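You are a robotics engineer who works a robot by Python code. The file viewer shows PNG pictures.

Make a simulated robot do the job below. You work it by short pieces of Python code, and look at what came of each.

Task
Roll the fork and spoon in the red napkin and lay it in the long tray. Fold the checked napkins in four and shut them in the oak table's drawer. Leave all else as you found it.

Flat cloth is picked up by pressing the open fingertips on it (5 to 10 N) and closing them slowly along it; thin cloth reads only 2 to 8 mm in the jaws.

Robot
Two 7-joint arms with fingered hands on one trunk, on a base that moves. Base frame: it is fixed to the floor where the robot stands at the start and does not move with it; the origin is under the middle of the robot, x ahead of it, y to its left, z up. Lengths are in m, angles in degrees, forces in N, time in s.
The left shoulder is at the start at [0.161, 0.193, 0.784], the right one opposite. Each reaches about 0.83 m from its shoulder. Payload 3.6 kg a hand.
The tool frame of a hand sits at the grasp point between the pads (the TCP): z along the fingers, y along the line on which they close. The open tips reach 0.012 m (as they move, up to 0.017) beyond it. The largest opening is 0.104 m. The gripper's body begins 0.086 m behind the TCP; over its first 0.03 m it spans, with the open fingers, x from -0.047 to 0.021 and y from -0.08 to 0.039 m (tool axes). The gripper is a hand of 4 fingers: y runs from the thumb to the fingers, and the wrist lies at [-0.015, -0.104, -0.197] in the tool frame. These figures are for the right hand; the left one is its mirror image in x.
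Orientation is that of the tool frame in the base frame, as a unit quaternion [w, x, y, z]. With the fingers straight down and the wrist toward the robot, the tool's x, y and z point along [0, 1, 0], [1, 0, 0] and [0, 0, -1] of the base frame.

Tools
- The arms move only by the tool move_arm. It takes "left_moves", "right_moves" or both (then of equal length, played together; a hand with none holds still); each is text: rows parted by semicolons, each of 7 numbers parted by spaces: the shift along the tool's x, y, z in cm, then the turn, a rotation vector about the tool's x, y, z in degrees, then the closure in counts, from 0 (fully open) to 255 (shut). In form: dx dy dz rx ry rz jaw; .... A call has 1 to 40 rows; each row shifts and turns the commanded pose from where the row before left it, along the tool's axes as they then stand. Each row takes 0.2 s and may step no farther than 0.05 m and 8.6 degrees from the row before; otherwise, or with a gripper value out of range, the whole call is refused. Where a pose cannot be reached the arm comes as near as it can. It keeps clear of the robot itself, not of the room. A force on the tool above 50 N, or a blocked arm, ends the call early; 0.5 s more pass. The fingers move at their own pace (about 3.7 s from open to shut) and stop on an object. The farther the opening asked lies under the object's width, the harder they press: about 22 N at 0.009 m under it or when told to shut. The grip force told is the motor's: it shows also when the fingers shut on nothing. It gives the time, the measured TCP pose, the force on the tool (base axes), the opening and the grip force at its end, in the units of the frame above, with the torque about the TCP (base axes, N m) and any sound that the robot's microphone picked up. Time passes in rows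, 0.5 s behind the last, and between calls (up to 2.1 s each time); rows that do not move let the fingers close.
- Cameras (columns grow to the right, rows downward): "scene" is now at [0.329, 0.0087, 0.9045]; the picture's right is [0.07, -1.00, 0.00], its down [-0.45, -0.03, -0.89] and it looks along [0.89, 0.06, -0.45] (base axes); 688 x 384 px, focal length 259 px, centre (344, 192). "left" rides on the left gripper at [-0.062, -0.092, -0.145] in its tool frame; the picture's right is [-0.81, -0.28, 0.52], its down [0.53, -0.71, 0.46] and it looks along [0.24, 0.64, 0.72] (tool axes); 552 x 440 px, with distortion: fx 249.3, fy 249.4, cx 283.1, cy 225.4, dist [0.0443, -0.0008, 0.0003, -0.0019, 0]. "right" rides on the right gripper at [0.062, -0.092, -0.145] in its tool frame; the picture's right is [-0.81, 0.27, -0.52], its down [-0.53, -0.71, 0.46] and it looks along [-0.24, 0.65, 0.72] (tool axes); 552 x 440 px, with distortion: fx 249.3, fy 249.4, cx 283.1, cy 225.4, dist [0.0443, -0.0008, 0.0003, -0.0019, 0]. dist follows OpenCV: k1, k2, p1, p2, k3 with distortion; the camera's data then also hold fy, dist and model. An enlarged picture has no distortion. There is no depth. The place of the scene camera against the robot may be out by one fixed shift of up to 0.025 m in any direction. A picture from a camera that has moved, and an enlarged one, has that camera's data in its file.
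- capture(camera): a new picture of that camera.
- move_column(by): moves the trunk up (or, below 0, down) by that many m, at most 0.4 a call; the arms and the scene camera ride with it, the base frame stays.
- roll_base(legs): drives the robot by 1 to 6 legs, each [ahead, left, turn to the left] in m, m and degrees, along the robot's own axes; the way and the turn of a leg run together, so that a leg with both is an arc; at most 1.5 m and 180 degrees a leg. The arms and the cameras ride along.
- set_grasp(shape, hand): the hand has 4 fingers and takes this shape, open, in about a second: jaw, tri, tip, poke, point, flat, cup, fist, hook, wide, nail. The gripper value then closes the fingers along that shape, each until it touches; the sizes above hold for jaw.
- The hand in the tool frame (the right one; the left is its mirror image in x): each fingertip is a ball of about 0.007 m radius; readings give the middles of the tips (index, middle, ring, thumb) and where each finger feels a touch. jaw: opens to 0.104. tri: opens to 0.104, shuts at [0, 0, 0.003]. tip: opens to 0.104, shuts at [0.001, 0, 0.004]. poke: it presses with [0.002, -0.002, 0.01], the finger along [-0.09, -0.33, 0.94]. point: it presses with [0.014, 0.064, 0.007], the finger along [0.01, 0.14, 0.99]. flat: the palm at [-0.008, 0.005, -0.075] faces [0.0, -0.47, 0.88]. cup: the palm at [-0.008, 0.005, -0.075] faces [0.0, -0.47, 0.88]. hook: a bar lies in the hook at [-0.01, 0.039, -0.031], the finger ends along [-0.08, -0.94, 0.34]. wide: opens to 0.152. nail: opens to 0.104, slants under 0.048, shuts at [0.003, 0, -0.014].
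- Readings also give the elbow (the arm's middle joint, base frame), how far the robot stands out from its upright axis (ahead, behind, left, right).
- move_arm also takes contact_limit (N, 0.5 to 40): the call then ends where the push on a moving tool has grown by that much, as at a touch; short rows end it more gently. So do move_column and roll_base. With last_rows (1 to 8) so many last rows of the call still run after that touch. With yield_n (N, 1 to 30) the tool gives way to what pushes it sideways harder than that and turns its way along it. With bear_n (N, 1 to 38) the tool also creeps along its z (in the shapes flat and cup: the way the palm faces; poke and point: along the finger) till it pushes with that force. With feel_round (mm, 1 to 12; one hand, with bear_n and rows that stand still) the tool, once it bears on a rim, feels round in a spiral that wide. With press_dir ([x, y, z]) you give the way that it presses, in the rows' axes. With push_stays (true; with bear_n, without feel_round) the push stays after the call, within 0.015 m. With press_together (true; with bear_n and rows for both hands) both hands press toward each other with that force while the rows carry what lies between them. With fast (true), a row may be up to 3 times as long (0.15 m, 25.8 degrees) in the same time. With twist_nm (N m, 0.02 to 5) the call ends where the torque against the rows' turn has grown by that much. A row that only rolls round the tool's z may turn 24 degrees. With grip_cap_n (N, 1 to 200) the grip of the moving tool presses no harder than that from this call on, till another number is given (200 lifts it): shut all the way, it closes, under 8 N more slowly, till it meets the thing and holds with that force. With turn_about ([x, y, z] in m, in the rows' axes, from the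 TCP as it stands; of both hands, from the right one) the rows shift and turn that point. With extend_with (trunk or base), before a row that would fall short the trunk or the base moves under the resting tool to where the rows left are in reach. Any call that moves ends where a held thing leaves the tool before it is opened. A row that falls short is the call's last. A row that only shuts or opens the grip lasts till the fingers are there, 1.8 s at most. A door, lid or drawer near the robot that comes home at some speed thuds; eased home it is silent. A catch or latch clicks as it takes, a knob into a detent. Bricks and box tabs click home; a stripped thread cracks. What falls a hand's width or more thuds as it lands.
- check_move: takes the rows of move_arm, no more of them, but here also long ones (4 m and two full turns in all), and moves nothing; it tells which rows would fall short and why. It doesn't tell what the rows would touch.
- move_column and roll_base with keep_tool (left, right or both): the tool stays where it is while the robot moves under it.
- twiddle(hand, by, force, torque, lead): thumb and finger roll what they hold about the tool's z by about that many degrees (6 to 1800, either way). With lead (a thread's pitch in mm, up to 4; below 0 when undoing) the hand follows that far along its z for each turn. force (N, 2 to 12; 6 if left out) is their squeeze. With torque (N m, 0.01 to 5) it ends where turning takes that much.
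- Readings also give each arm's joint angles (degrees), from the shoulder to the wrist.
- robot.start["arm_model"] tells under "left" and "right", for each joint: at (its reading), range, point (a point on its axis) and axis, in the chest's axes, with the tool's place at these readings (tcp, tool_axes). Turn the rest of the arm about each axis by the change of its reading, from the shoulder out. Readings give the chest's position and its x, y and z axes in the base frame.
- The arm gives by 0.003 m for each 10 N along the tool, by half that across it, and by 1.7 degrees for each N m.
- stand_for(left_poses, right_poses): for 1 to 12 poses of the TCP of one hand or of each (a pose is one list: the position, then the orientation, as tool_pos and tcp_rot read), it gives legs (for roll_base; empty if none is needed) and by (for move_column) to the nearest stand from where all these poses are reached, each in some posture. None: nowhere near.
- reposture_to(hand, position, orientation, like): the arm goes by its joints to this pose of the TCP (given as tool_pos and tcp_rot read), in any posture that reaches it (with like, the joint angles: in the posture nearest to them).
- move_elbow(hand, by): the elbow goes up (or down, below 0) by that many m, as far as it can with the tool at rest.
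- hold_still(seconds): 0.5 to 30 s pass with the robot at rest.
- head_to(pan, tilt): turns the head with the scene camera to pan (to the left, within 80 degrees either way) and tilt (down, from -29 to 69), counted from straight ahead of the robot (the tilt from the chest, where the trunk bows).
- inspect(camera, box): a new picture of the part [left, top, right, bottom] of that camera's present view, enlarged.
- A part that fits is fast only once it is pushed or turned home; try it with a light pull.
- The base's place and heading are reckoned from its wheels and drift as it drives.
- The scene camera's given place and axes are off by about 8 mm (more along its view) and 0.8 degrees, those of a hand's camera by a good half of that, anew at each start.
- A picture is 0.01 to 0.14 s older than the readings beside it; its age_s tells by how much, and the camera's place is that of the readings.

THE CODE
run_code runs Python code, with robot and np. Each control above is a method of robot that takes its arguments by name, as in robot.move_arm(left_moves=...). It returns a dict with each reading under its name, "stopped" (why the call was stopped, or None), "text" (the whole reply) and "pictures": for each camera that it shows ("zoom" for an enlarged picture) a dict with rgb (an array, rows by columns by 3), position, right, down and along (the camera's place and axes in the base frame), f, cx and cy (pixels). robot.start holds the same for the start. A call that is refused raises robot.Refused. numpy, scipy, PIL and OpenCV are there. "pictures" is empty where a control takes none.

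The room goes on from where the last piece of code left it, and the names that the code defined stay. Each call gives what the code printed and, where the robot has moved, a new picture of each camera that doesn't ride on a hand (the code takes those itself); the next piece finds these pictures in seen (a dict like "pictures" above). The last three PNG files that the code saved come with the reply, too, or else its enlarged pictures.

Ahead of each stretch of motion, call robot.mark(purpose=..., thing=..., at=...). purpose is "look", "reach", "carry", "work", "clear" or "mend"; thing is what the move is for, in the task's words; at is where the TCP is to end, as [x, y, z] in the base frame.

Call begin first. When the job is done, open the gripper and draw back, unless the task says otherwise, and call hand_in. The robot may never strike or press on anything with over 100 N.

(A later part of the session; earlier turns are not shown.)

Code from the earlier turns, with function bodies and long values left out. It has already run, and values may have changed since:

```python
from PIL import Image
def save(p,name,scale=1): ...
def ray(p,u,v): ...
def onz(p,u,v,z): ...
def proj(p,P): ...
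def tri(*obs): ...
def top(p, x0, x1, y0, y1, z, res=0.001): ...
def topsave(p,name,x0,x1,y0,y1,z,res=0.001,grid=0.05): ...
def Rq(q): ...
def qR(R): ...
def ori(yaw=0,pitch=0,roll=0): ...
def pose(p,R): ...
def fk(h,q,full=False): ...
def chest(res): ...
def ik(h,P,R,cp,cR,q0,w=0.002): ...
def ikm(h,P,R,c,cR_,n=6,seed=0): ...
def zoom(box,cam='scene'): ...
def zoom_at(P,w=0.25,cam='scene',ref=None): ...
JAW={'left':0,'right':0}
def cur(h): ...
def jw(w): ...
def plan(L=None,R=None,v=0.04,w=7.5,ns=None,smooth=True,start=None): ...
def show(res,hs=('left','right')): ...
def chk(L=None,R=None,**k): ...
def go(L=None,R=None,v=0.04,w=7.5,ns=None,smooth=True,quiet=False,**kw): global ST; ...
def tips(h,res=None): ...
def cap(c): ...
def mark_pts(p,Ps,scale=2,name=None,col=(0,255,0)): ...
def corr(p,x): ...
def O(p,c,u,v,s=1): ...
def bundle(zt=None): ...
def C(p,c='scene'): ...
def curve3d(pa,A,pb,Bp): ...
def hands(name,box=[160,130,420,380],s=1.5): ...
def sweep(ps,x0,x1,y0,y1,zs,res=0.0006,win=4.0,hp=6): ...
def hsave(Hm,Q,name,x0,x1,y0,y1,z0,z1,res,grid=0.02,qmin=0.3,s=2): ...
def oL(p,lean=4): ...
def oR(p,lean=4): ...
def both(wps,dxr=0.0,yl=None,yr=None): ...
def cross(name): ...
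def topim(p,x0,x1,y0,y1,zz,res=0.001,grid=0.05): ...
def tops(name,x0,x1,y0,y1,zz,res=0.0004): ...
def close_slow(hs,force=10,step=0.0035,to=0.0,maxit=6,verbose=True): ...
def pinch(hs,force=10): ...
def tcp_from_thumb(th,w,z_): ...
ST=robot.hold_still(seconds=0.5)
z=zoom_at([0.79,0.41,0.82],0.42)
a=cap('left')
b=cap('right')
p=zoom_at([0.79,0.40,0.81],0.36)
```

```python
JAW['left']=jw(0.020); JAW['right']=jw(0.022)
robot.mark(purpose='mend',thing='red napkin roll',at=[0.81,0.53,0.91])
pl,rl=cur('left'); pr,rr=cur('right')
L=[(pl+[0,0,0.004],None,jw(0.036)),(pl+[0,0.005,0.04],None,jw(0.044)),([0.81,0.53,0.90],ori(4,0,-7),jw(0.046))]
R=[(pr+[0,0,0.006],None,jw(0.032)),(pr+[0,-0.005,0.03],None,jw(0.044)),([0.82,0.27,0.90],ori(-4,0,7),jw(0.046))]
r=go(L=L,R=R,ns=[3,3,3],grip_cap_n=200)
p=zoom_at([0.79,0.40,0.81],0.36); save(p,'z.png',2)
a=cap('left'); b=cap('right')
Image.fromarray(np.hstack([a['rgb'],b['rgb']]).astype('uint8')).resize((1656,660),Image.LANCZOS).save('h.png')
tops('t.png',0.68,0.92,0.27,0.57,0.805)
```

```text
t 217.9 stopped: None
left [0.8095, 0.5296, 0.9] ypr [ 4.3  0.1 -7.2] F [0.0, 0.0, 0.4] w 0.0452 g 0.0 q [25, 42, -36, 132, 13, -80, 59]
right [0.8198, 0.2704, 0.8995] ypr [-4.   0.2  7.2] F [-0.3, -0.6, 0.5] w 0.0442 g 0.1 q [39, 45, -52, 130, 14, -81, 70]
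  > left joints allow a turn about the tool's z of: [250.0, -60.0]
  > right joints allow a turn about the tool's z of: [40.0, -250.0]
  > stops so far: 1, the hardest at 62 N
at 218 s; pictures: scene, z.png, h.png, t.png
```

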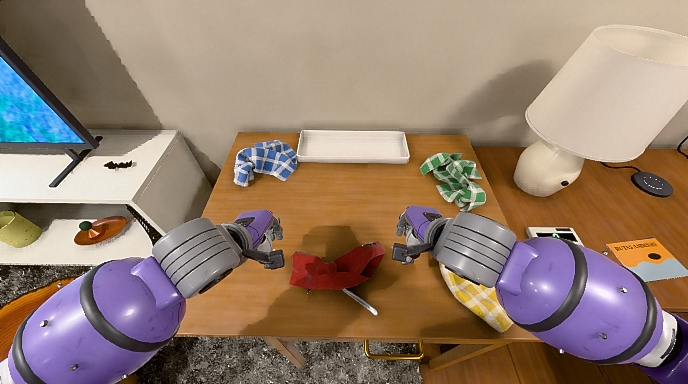

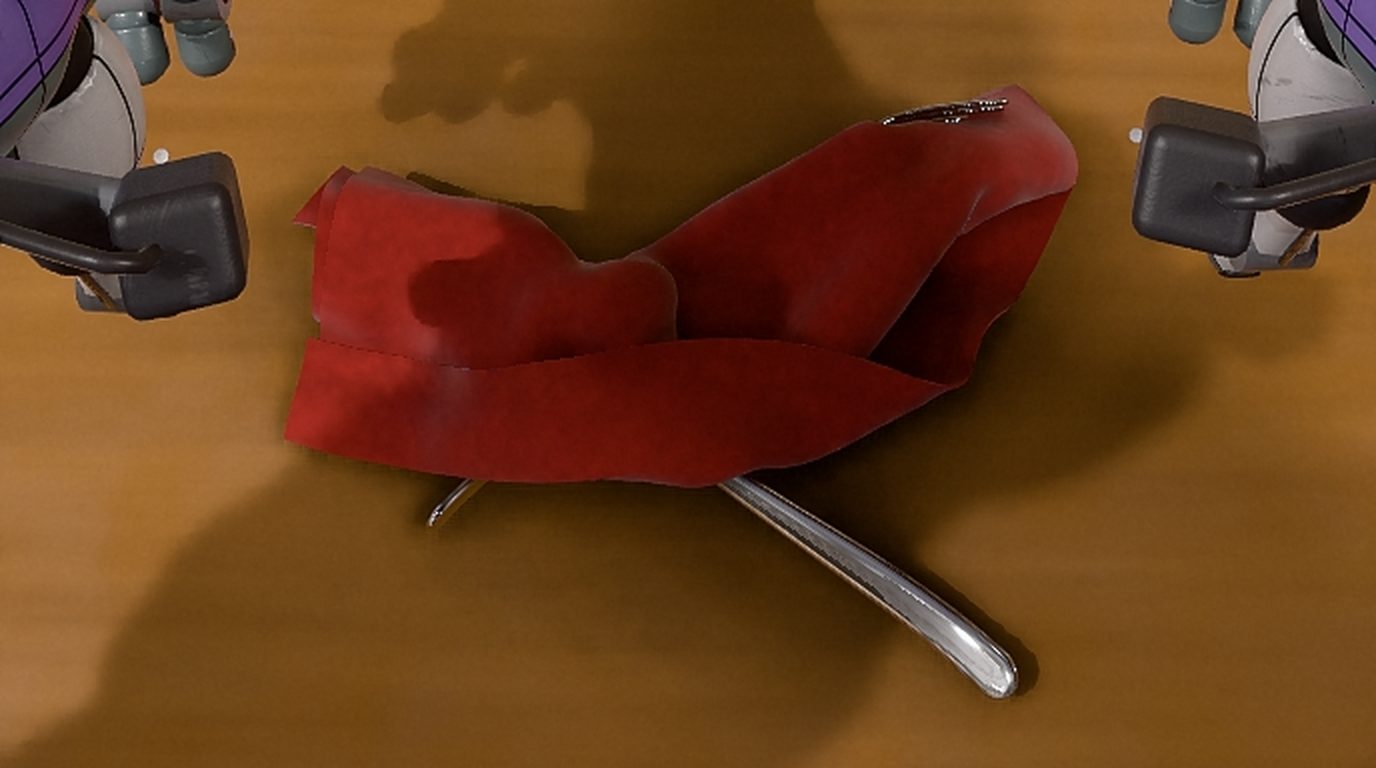

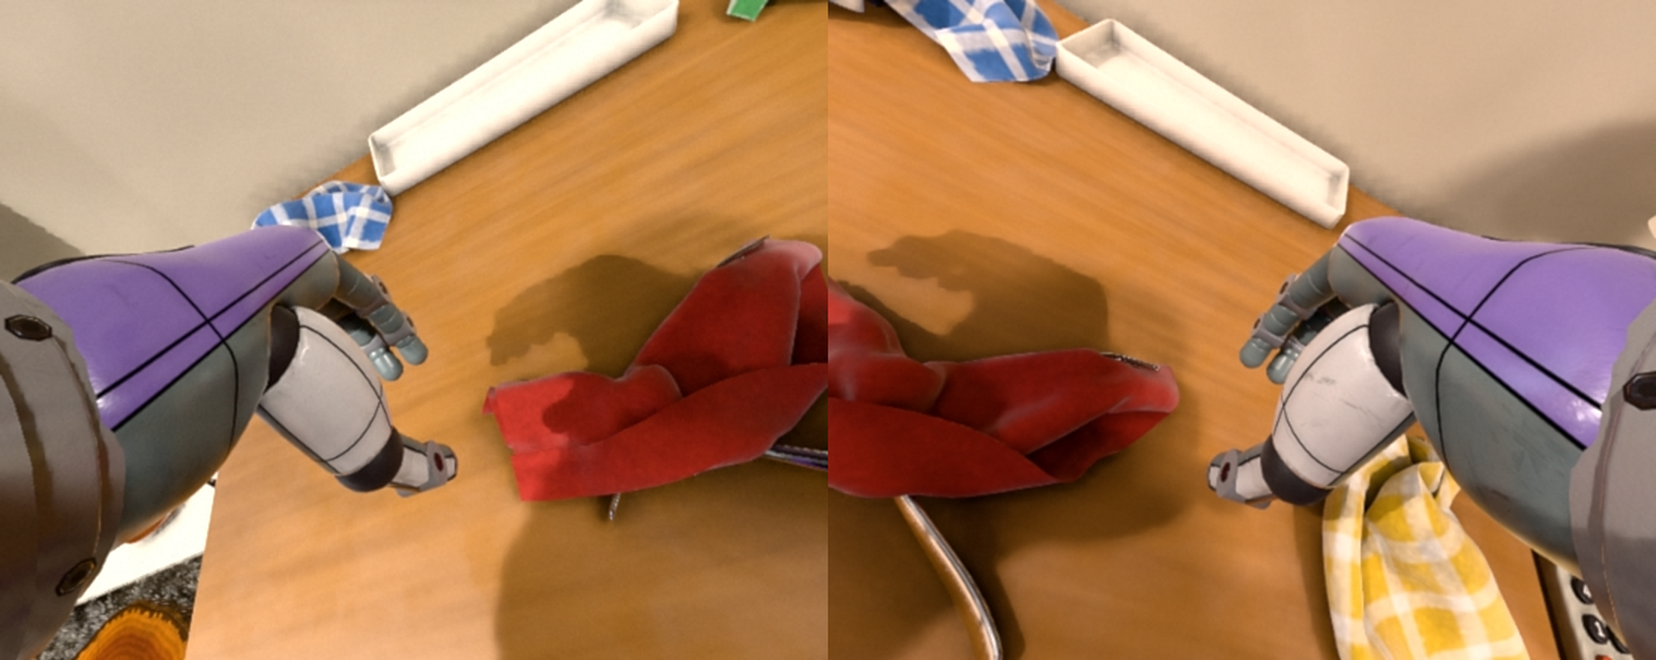

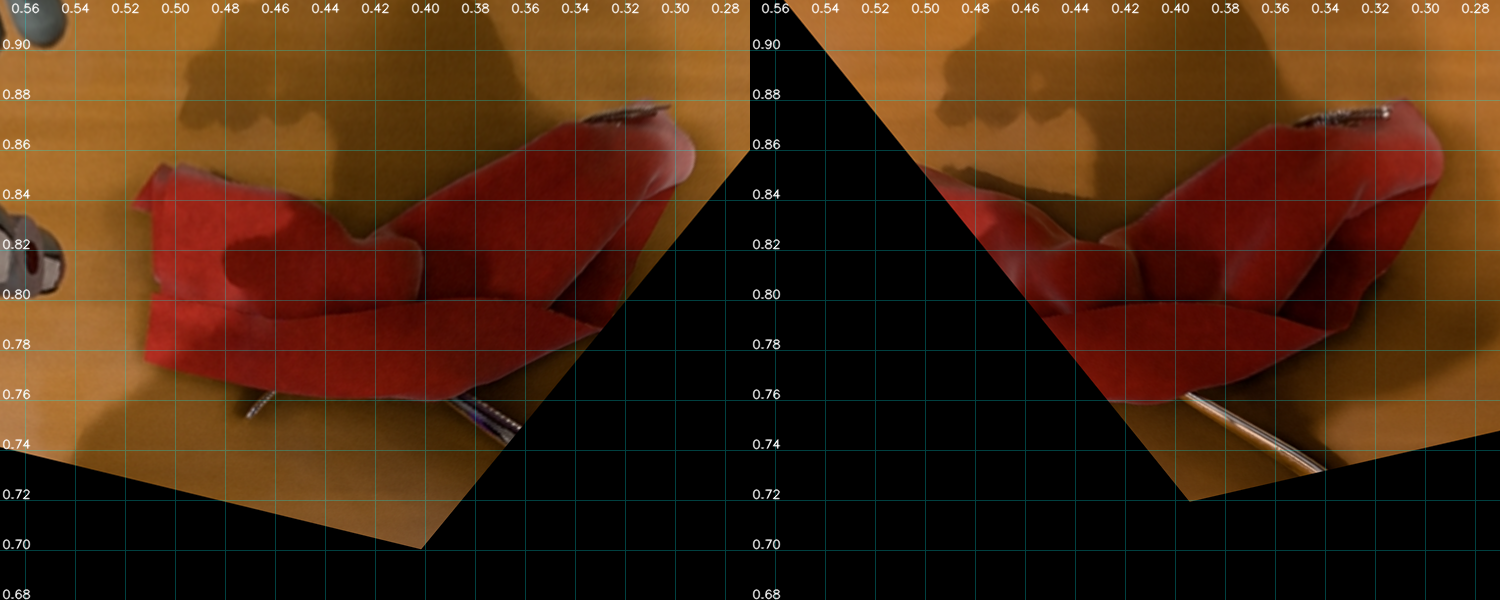

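```python
p1=zoom_at([0.82,0.33,0.81],0.14); save(p1,'z1.png',1.6)
p2=zoom_at([0.81,0.49,0.81],0.14); save(p2,'z2.png',1.6)
a=zoom([300,150,552,370],'left'); b=zoom([0,150,252,370],'right')
print(a['rgb'].shape,b['rgb'].shape)
im=Image.fromarray(np.hstack([a['rgb'],b['rgb']]).astype('uint8')); im.resize((int(im.width*1.5),int(im.height*1.5)),Image.LANCZOS).save('h.png')
A,Bc=C(a,'left'),C(b,'right'); S1,S2=C(p1),C(p2)
```

```text
(443, 552, 3) (443, 552, 3)
at 218 s; pictures: z1.png, z2.png, h.png
```

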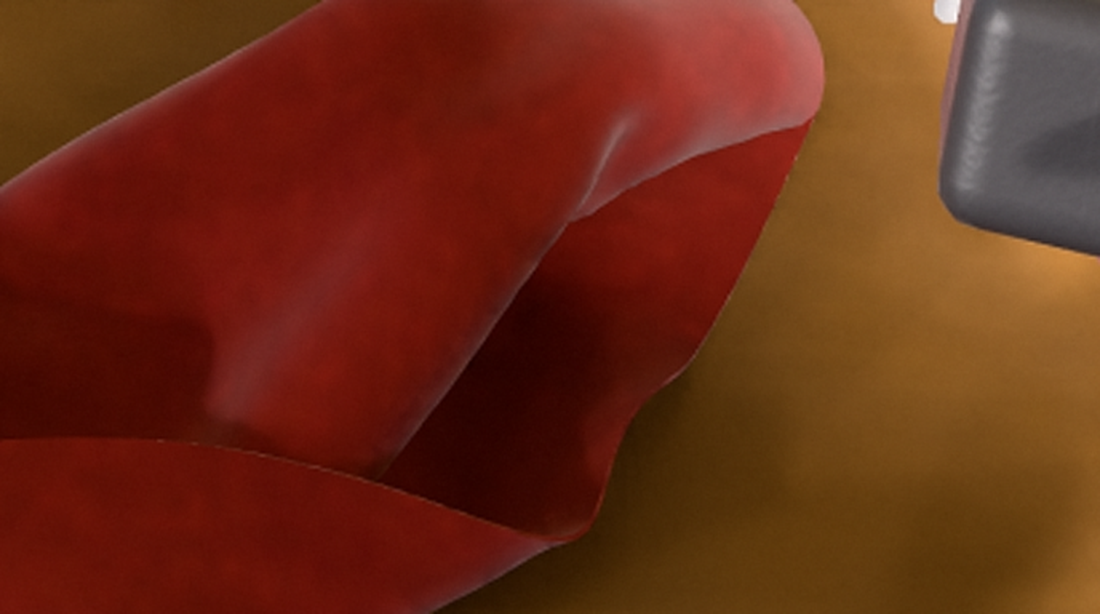

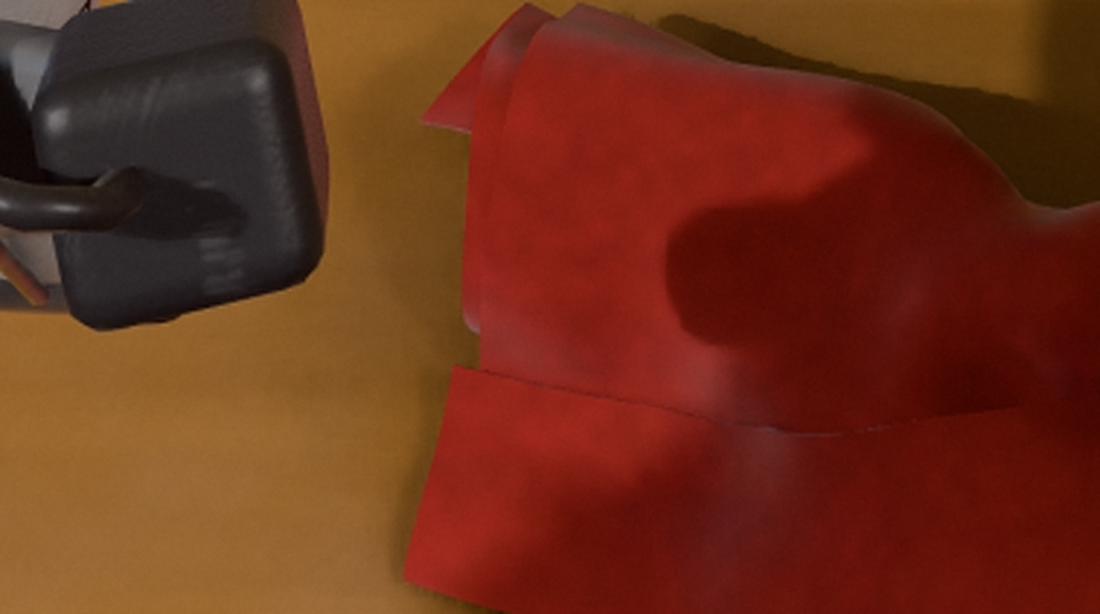

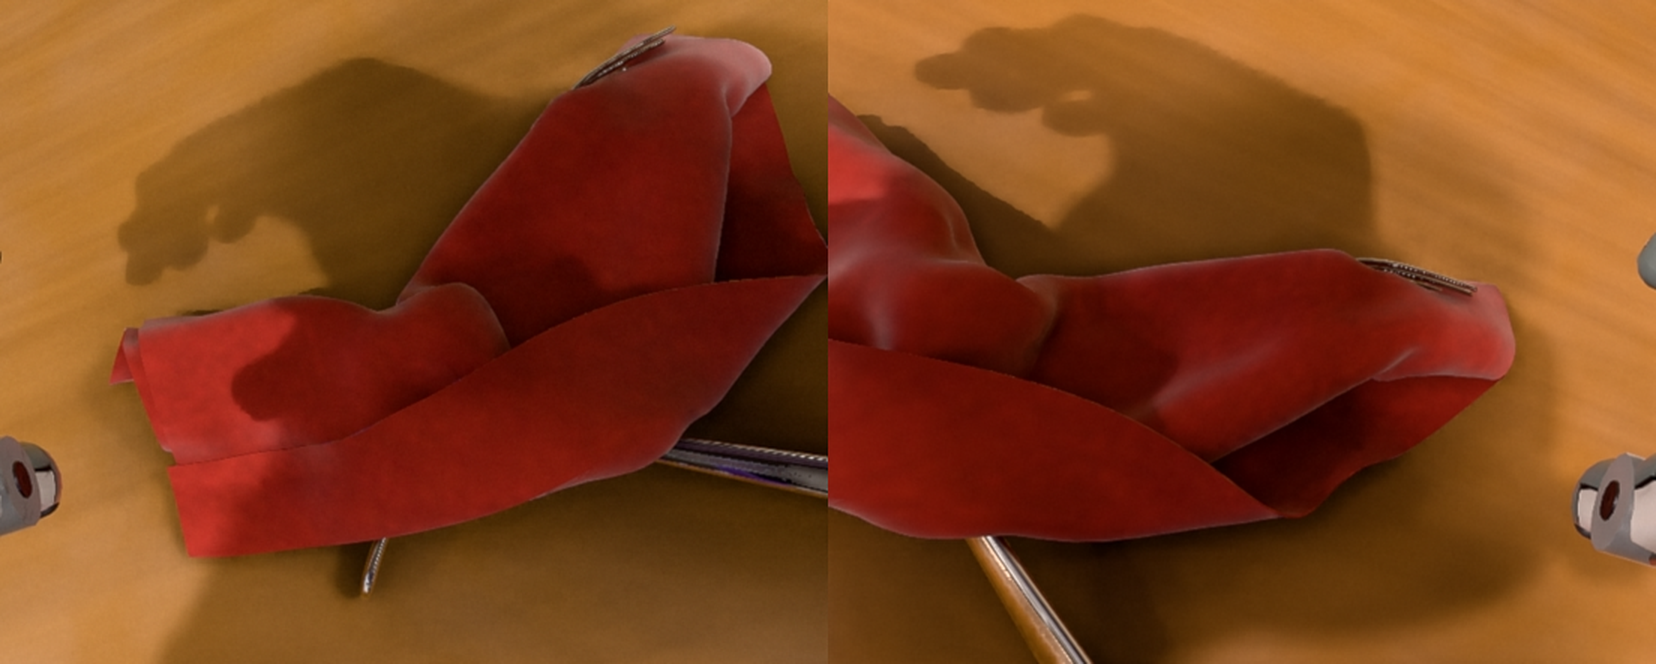

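```python
def tt(*o): 
    P,e=tri(*o); return np.round(P,4).tolist(),e
l=lambda u,v:(A,u/1.5,v/1.5); rr_=lambda u,v:(Bc,(u-828)/1.5,v/1.5)
s1=lambda u,v:(S1,u/1.6,v/1.6); s2=lambda u,v:(S2,u/1.6,v/1.6)
print('corner',tt(l(170,465),s2(455,367)))
print('fold',tt(l(190,555),s2(405,580)))
print('flap corner',tt(l(110,383),s2(420,123)))
print('core near fold',tt(l(166,450),s2(472,330)))
print('core top far',tt(l(141,330),s2(545,25)))
print('rtip',tt(rr_(1280,517),s1(560,542)))
print('pocket',tt(rr_(1378,380),s1(568,222),l(733,120)))
print('pocket2',tt(rr_(1500,378),s1(810,122),l(767,82)))
print('tines',tt(rr_(1473,288),l(674,29)))
Ae=[(u/1.5,v/1.5) for u,v in [(500,355),(560,325),(620,300),(680,285),(740,280),(800,276)]]
Be=[((u-828)/1.5,v/1.5) for u,v in [(830,342),(900,350),(980,366),(1060,388),(1140,422),(1215,465),(1280,515)]]
for P,e in curve3d(A,Ae,Bc,Be): print(np.round(P,4),e)
Ae=[(u/1.5,v/1.5) for u,v in [(640,468),(680,440),(720,400),(760,350),(800,302)]]
Be=[((u-828)/1.5,v/1.5) for u,v in [(830,507),(900,535),(980,538),(1080,541),(1180,532),(1280,518)]]
for P,e in curve3d(A,Ae,Bc,Be): print(np.round(P,4),e)
```

```text
corner ([0.7972, 0.5061, 0.8197], [0.0004, 0.0004])
fold ([0.776, 0.5121, 0.8035], [0.0003, 0.0003])
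flap corner ([0.8281, 0.5143, 0.8231], [0.0001, 0.0001])
core near fold ([0.8054, 0.5065, 0.8111], [0.0, 0.0])
core top far ([0.8386, 0.4983, 0.829], [0.0006, 0.0006])
rtip ([0.7835, 0.3354, 0.8197], [0.0002, 0.0002])
pocket ([0.8242, 0.3302, 0.8275], [0.0021, 0.0029, 0.0025])
pocket2 ([0.8499, 0.2945, 0.7994], [0.0012, 0.0011, 0.0013])
tines ([0.8658, 0.3145, 0.8219], [0.0005, 0.0005])
[0.7832 0.4199 0.8492] [0.0, 0.0]
[0.779  0.4112 0.8656] [0.0, 0.0]
[0.7732 0.4064 0.8836] [0.0, 0.0]
[0.7909 0.369  0.8276] [0.0, 0.0]
[0.7895 0.3538 0.8194] [0.0001, 0.0001]
[0.7863 0.3413 0.8162] [0.0, 0.0]
[0.7558 0.4031 0.8252] [0.0, 0.0]
[0.754  0.4015 0.8493] [0.0, 0.0]
[0.7666 0.3738 0.812 ] [0.0, 0.0]
[0.7752 0.3567 0.8079] [0.0, 0.0]
[0.7825 0.3419 0.809 ] [0.0, 0.0]
at 218 s; pictures: none, as the robot has not moved
```

```python
robot.mark(purpose='mend',thing='red napkin edge',at=[0.787,0.497,0.8165])
L=[([0.787,0.499,0.85],ori(0,-0.5,-7),jw(0.028)),([0.787,0.497,0.8165],None,None)]
R=[([0.786,0.345,0.85],ori(-4,-0.5,8),jw(0.028)),([0.786,0.348,0.8165],None,None)]
r=go(L=L,R=R,ns=[4,4],contact_limit=8)
A,Bc=hands('h.png')
```

```text
t 223.6 stopped: None
left [0.787, 0.4975, 0.8163] ypr [-0.4 -0.7 -6.9] F [0.1, -0.1, 0.9] w 0.0281 g 0.0 q [19, 38, -43, 122, 3, -68, 58]
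right [0.7858, 0.3473, 0.8161] ypr [-4.2 -0.4  7.6] F [-0.2, -0.5, 0.3] w 0.0286 g 0.1 q [33, 32, -63, 118, -4, -78, 76]
  > left joints allow a turn about the tool's z of: [250.0, -70.0]
  > right joints allow a turn about the tool's z of: [70.0, -80.0]
  > stops so far: 1, the hardest at 62 N
at 224 s; pictures: scene, h.png
```

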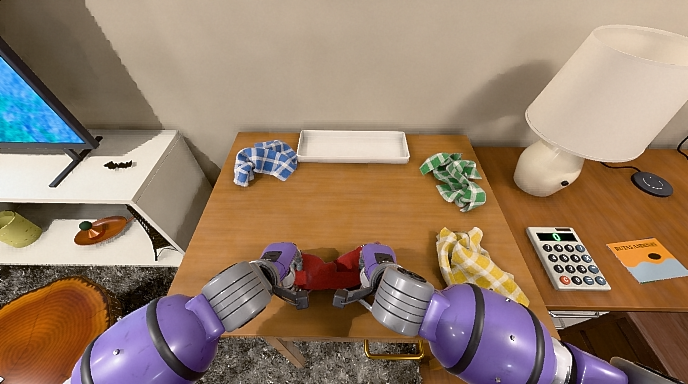

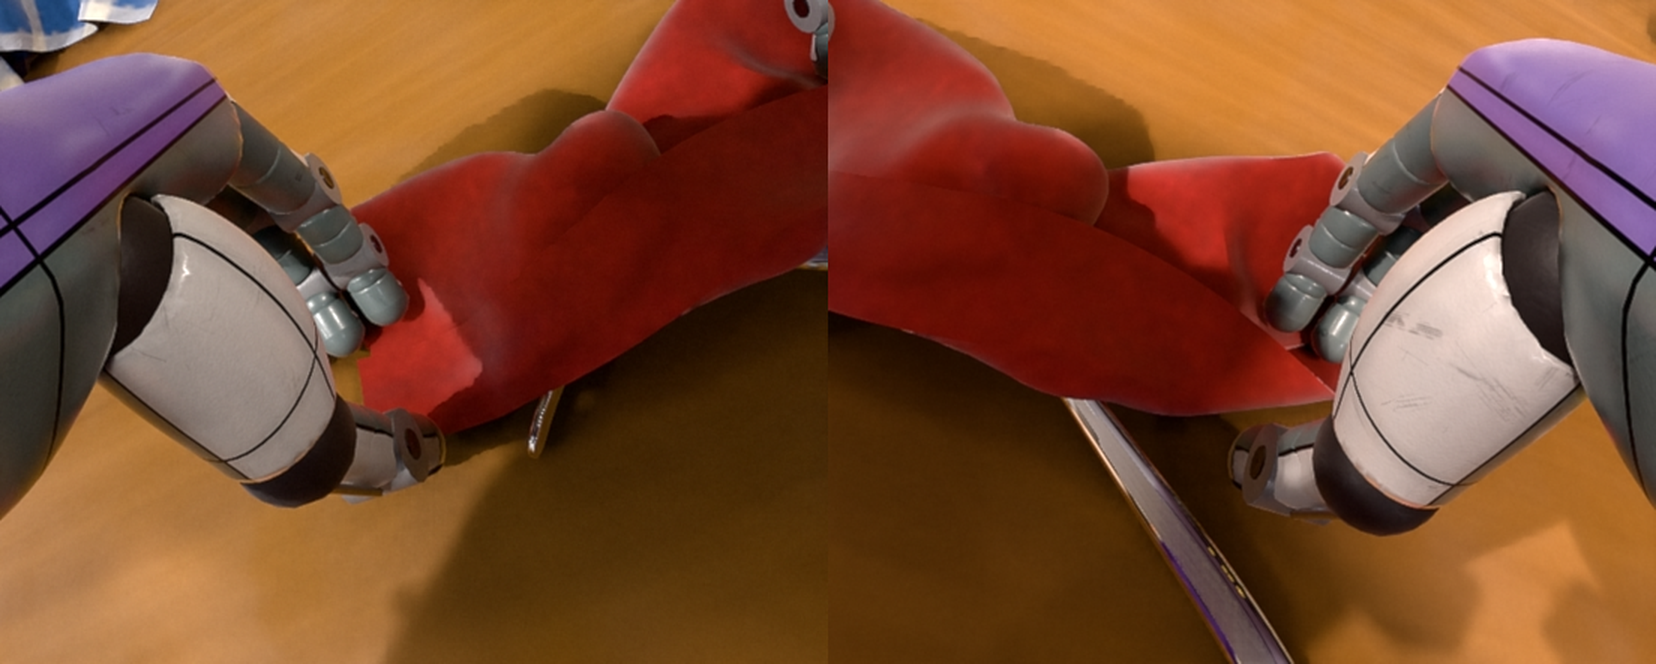

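```python
r=pinch(['left','right'],6)
pl,_=cur('left'); pr,_=cur('right')
r=go(L=[(pl+[0,0,0.008],None),(pl+[0.008,0,0.035],None)],R=[(pr+[0,0,0.008],None),(pr+[0.008,0,0.035],None)],ns=[3,3])
A,Bc=hands('h.png',[130,110,450,400])
```

```text
t 233.8 stopped: None
left [0.7885, 0.4964, 0.8125] ypr [-0.5 -0.4 -6.6] F [-0.7, 1.8, 5.1] w 0.0 g 21.9 q [19, 37, -44, 120, 2, -68, 57]
right [0.7889, 0.3486, 0.8124] ypr [-4.1  0.3  7.6] F [-0.5, -1.2, 6.5] w 0.0 g 22.2 q [33, 31, -63, 117, -5, -77, 76]
  > left_mean force: [-0.71, 1.07, 5.15]
  > right_mean force: [0.31, -0.53, 5.46]
  > right_touch: [-, -, -, [-0.0046, -0.0097, 0.0111]]
  > left joints allow a turn about the tool's z of: [250.0, -70.0]
  > right joints allow a turn about the tool's z of: [70.0, -80.0]
  > stops so far: 1, the hardest at 62 N
[[-0.0051, 0.0045, 0.0049], [0.0092, -0.0025, 0.003], [0.0276, -0.0015, -0.0002], [-0.0003, -0.0021, 0.0027]]
[[0.0062, 0.0019, 0.0038], [-0.011, 0.0, 0.0029], [-0.0278, -0.0006, 0.0001], [-0.0013, -0.0067, 0.004]]
t 235.5 stopped: None
left [0.7966, 0.4965, 0.8456] ypr [-0.5 -0.4 -6.7] F [0.0, 0.2, 0.3] w 0.0 g 3.2 q [22, 38, -42, 125, 6, -73, 56]
right [0.7965, 0.3484, 0.8447] ypr [-4.1  0.1  7.5] F [-0.3, -0.5, -0.1] w 0.0 g 10.5 q [35, 31, -61, 121, -1, -82, 73]
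  > left joints allow a turn about the tool's z of: [250.0, -70.0]
  > right joints allow a turn about the tool's z of: [60.0, -80.0]
  > stops so far: 1, the hardest at 62 N
at 236 s; pictures: scene, h.png
```

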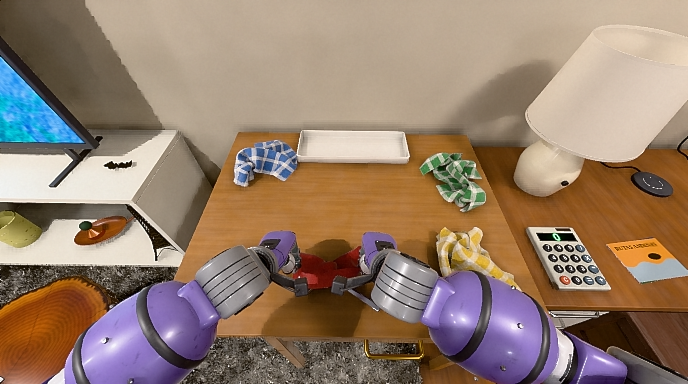

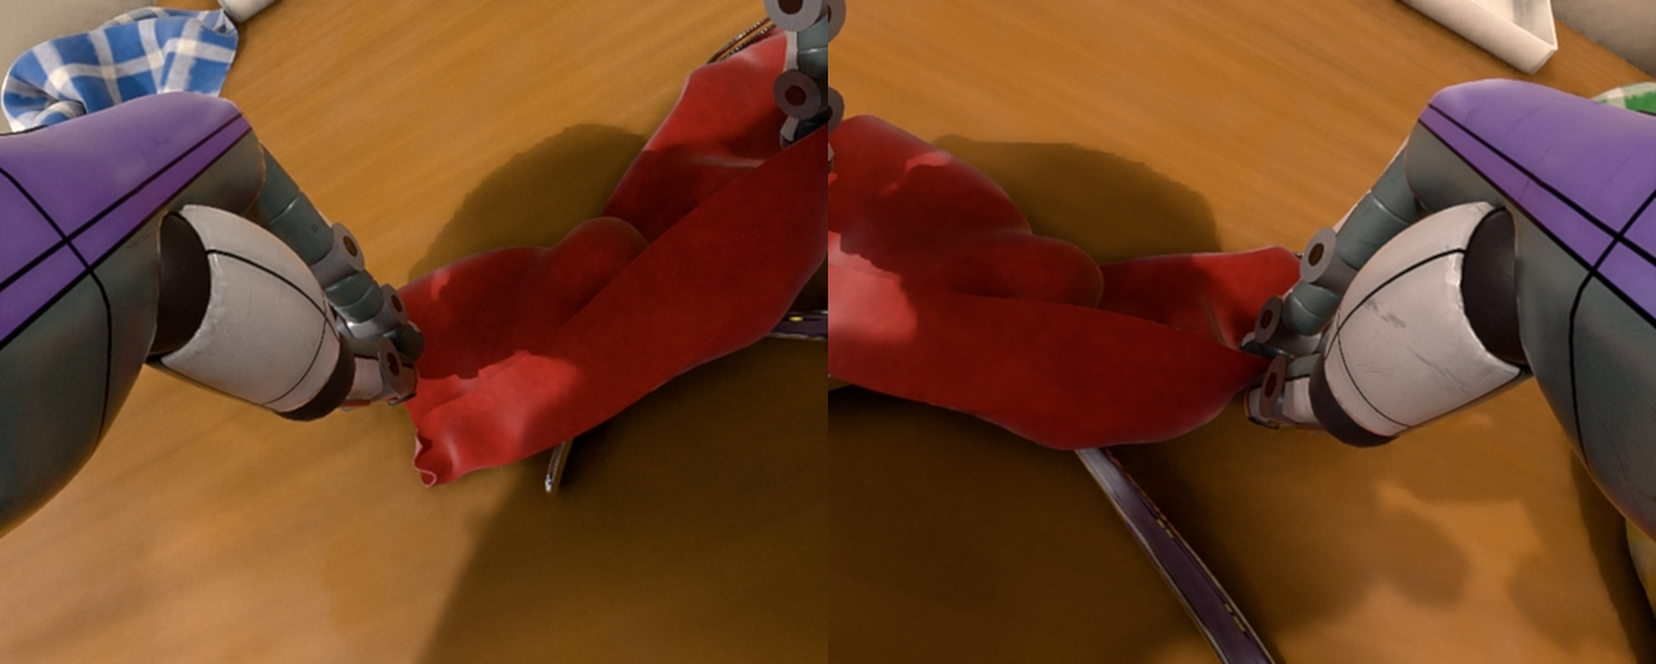

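```python
robot.mark(purpose='mend',thing='red napkin edge',at=[0.87,0.345,0.885])
L=[([0.80,0.51,0.87],None,jw(0.02)),([0.81,0.535,0.89],None,jw(0.046))]
R=[([0.82,0.347,0.868],ori(-4,-3,8)),([0.87,0.345,0.885],ori(-4,-8,8))]
r=go(L=L,R=R,ns=[5,6])
a=zoom([200,60,552,380],'left'); b=zoom([0,60,352,380],'right')
im=Image.fromarray(np.hstack([a['rgb'],b['rgb']]).astype('uint8')); im.resize((int(im.width*1.5),int(im.height*1.5)),Image.LANCZOS).save('h.png')
A,Bc=C(a,'left'),C(b,'right')
p=zoom_at([0.81,0.40,0.81],0.36); save(p,'z.png',2); S1=C(p)
```

```text
t 238.3 stopped: None
left [0.8094, 0.5344, 0.8898] ypr [-0.5 -0.5 -6.7] F [0.1, 0.0, 0.1] w 0.0435 g 0.1 q [24, 44, -35, 130, 16, -76, 54]
right [0.87, 0.3448, 0.8847] ypr [-4.  -8.1  8.3] F [-0.3, -0.5, -0.2] w 0.0 g 10.1 q [48, 27, -53, 110, 20, -86, 64]
  > left joints allow a turn about the tool's z of: [240.0, -50.0]
  > right joints allow a turn about the tool's z of: [40.0, -210.0]
  > stops so far: 1, the hardest at 62 N
at 239 s; pictures: scene, h.png, z.png
```

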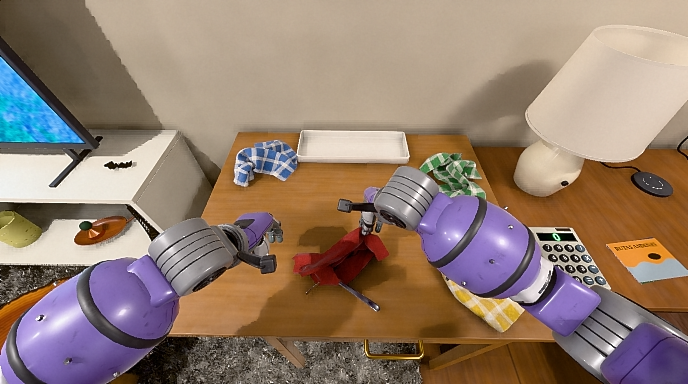

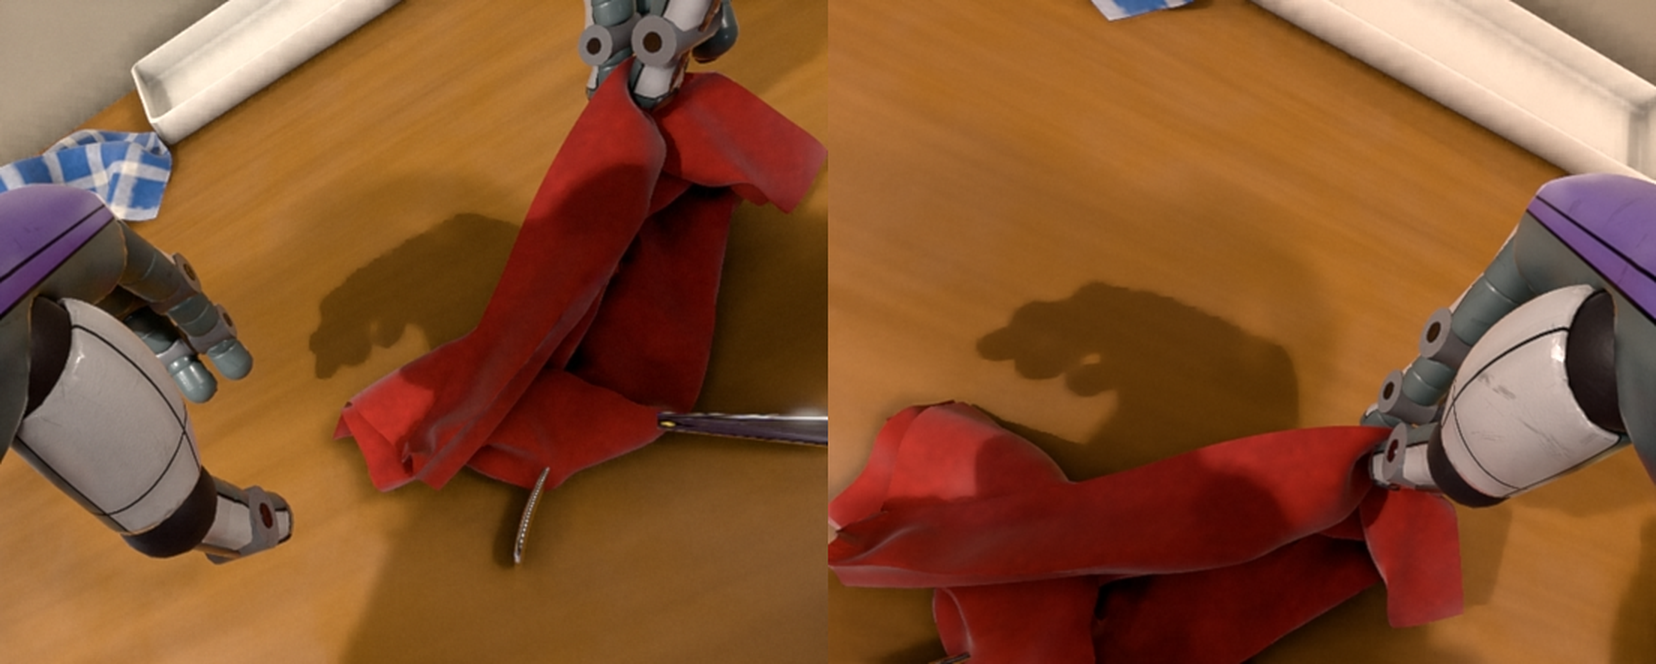

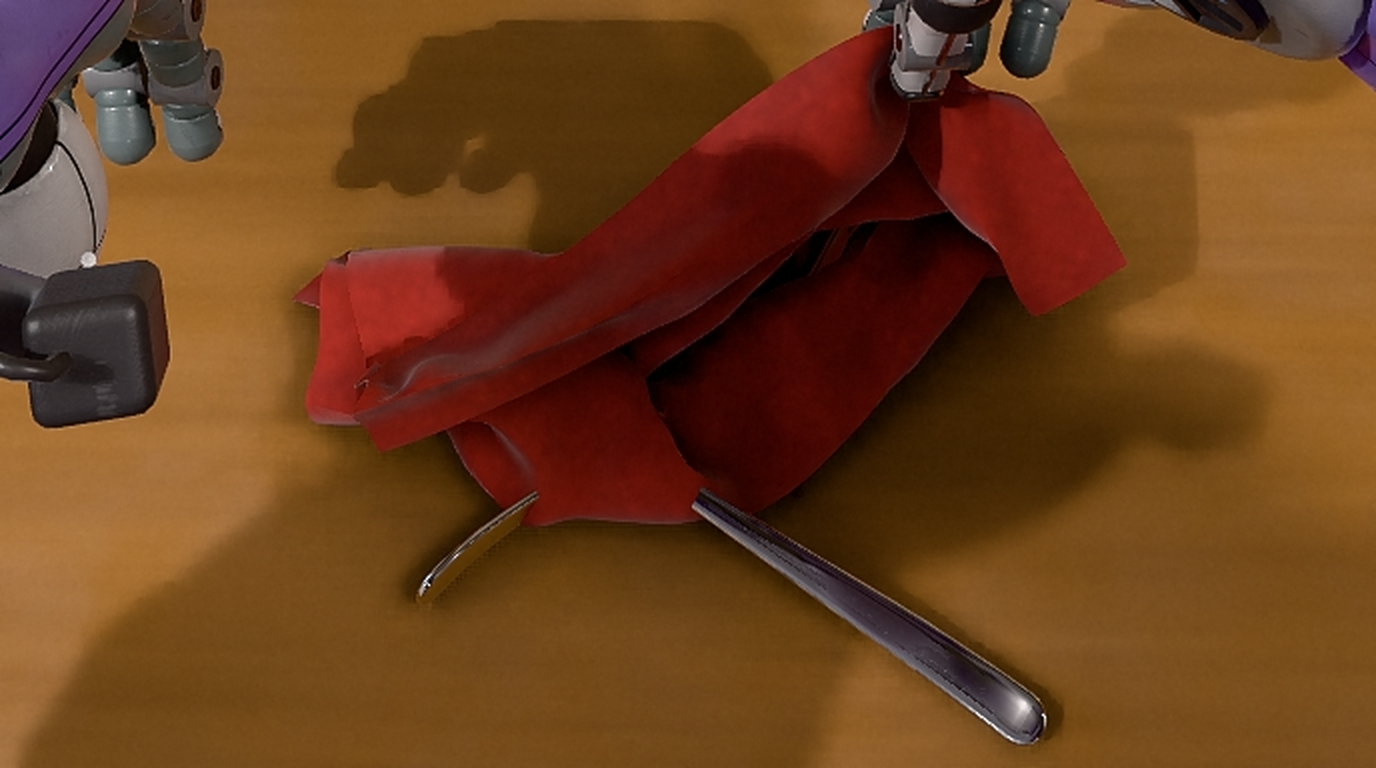

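```python
robot.mark(purpose='mend',thing='red napkin edge',at=[1.0,0.35,0.875])
R=[([0.94,0.348,0.895],ori(-2,-8,6)),([1.0,0.35,0.875],ori(0,-6,4))]
r=go(R=R,ns=[6,6])
def views(P,w=0.36,lb=[200,60,552,380],rb=[0,60,352,380]):
    global A,Bc,S1
    a=zoom(lb,'left'); b=zoom(rb,'right'); H=min(a['rgb'].shape[0],b['rgb'].shape[0])
    im=Image.fromarray(np.hstack([a['rgb'][:H],b['rgb'][:H]]).astype('uint8')); im.resize((int(im.width*1.5),int(im.height*1.5)),Image.LANCZOS).save('h.png')
    A,Bc=C(a,'left'),C(b,'right')
    p=zoom_at(P,w); save(p,'z.png',2); S1=C(p)
views([0.86,0.40,0.81],0.5)
```

```text
t 242.1 stopped: None
right [0.9999, 0.3506, 0.875] ypr [-0.1 -5.8  3.7] F [-0.6, -0.4, -0.1] w 0.0 g 9.8 q [62, 15, -54, 76, 24, -72, 48]
  > right joints allow a turn about the tool's z of: [70.0, -80.0]
  > stops so far: 1, the hardest at 62 N
at 243 s; pictures: scene, h.png, z.png
```

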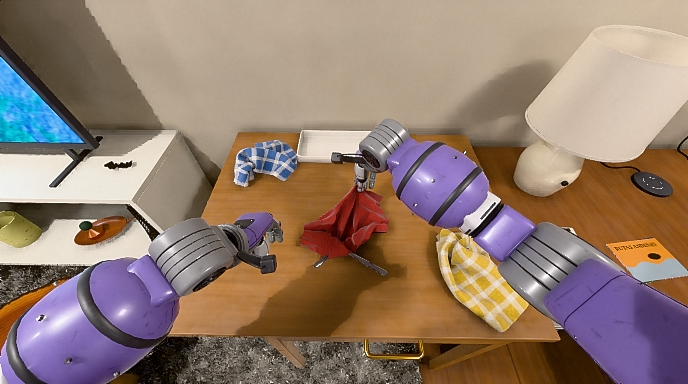

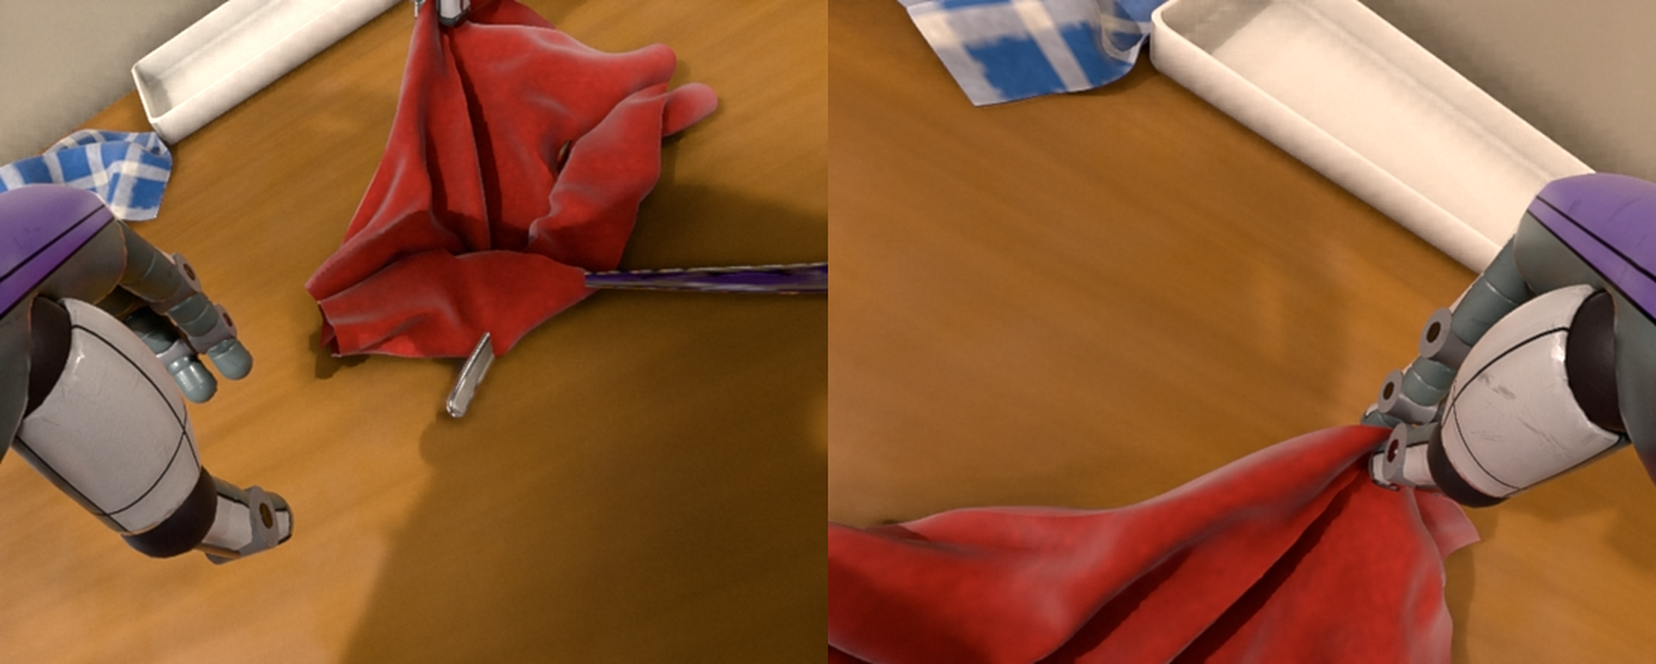

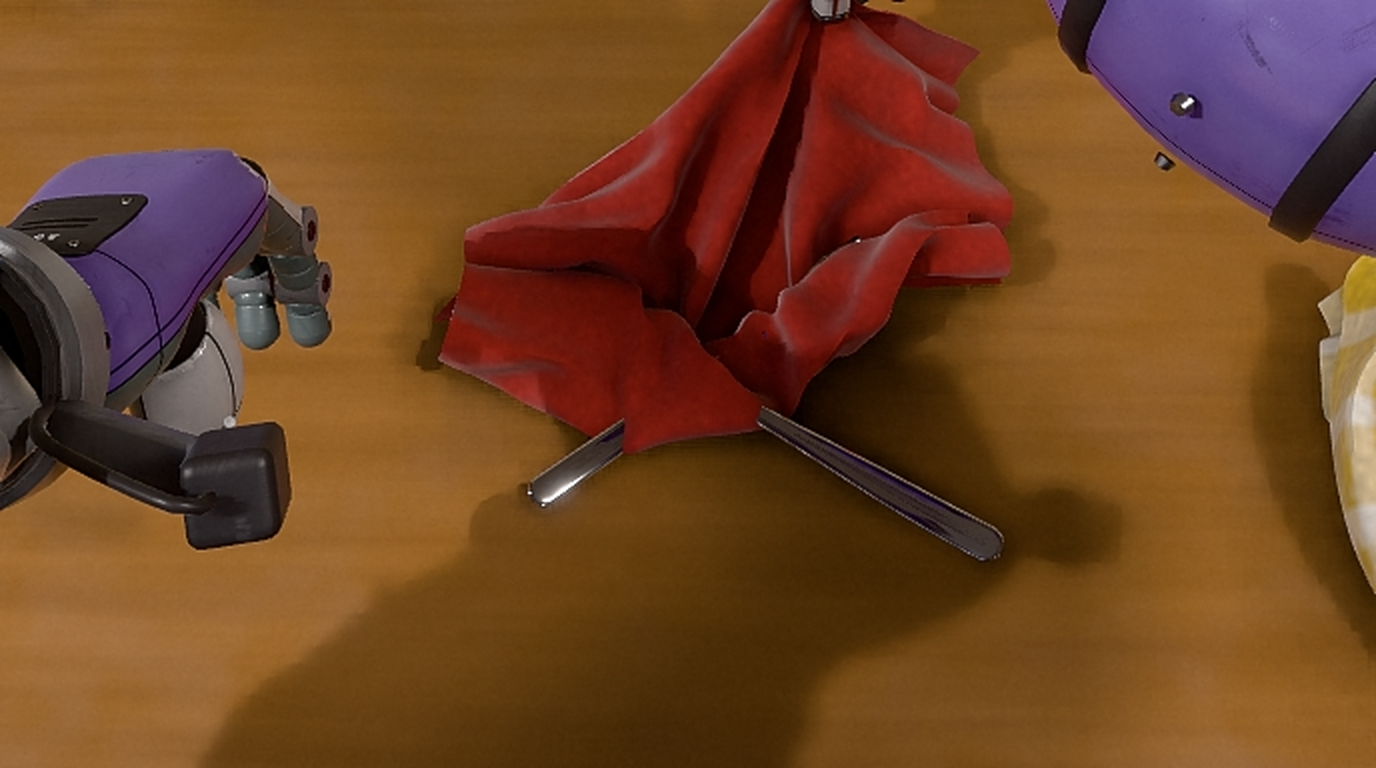

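```python
p1=zoom_at([0.82,0.42,0.81],0.22); save(p1,'z1.png',2); S1=C(p1)
a=zoom([350,170,552,330],'left'); save(a,'l.png',2.5); A=C(a,'left')
topsave(C(zoom_at([0.88,0.40,0.81],0.55)),'t.png',0.72,1.05,0.2,0.6,0.805,res=0.0004,grid=0.02)
```

```text
at 243 s; pictures: z1.png, l.png, t.png
```

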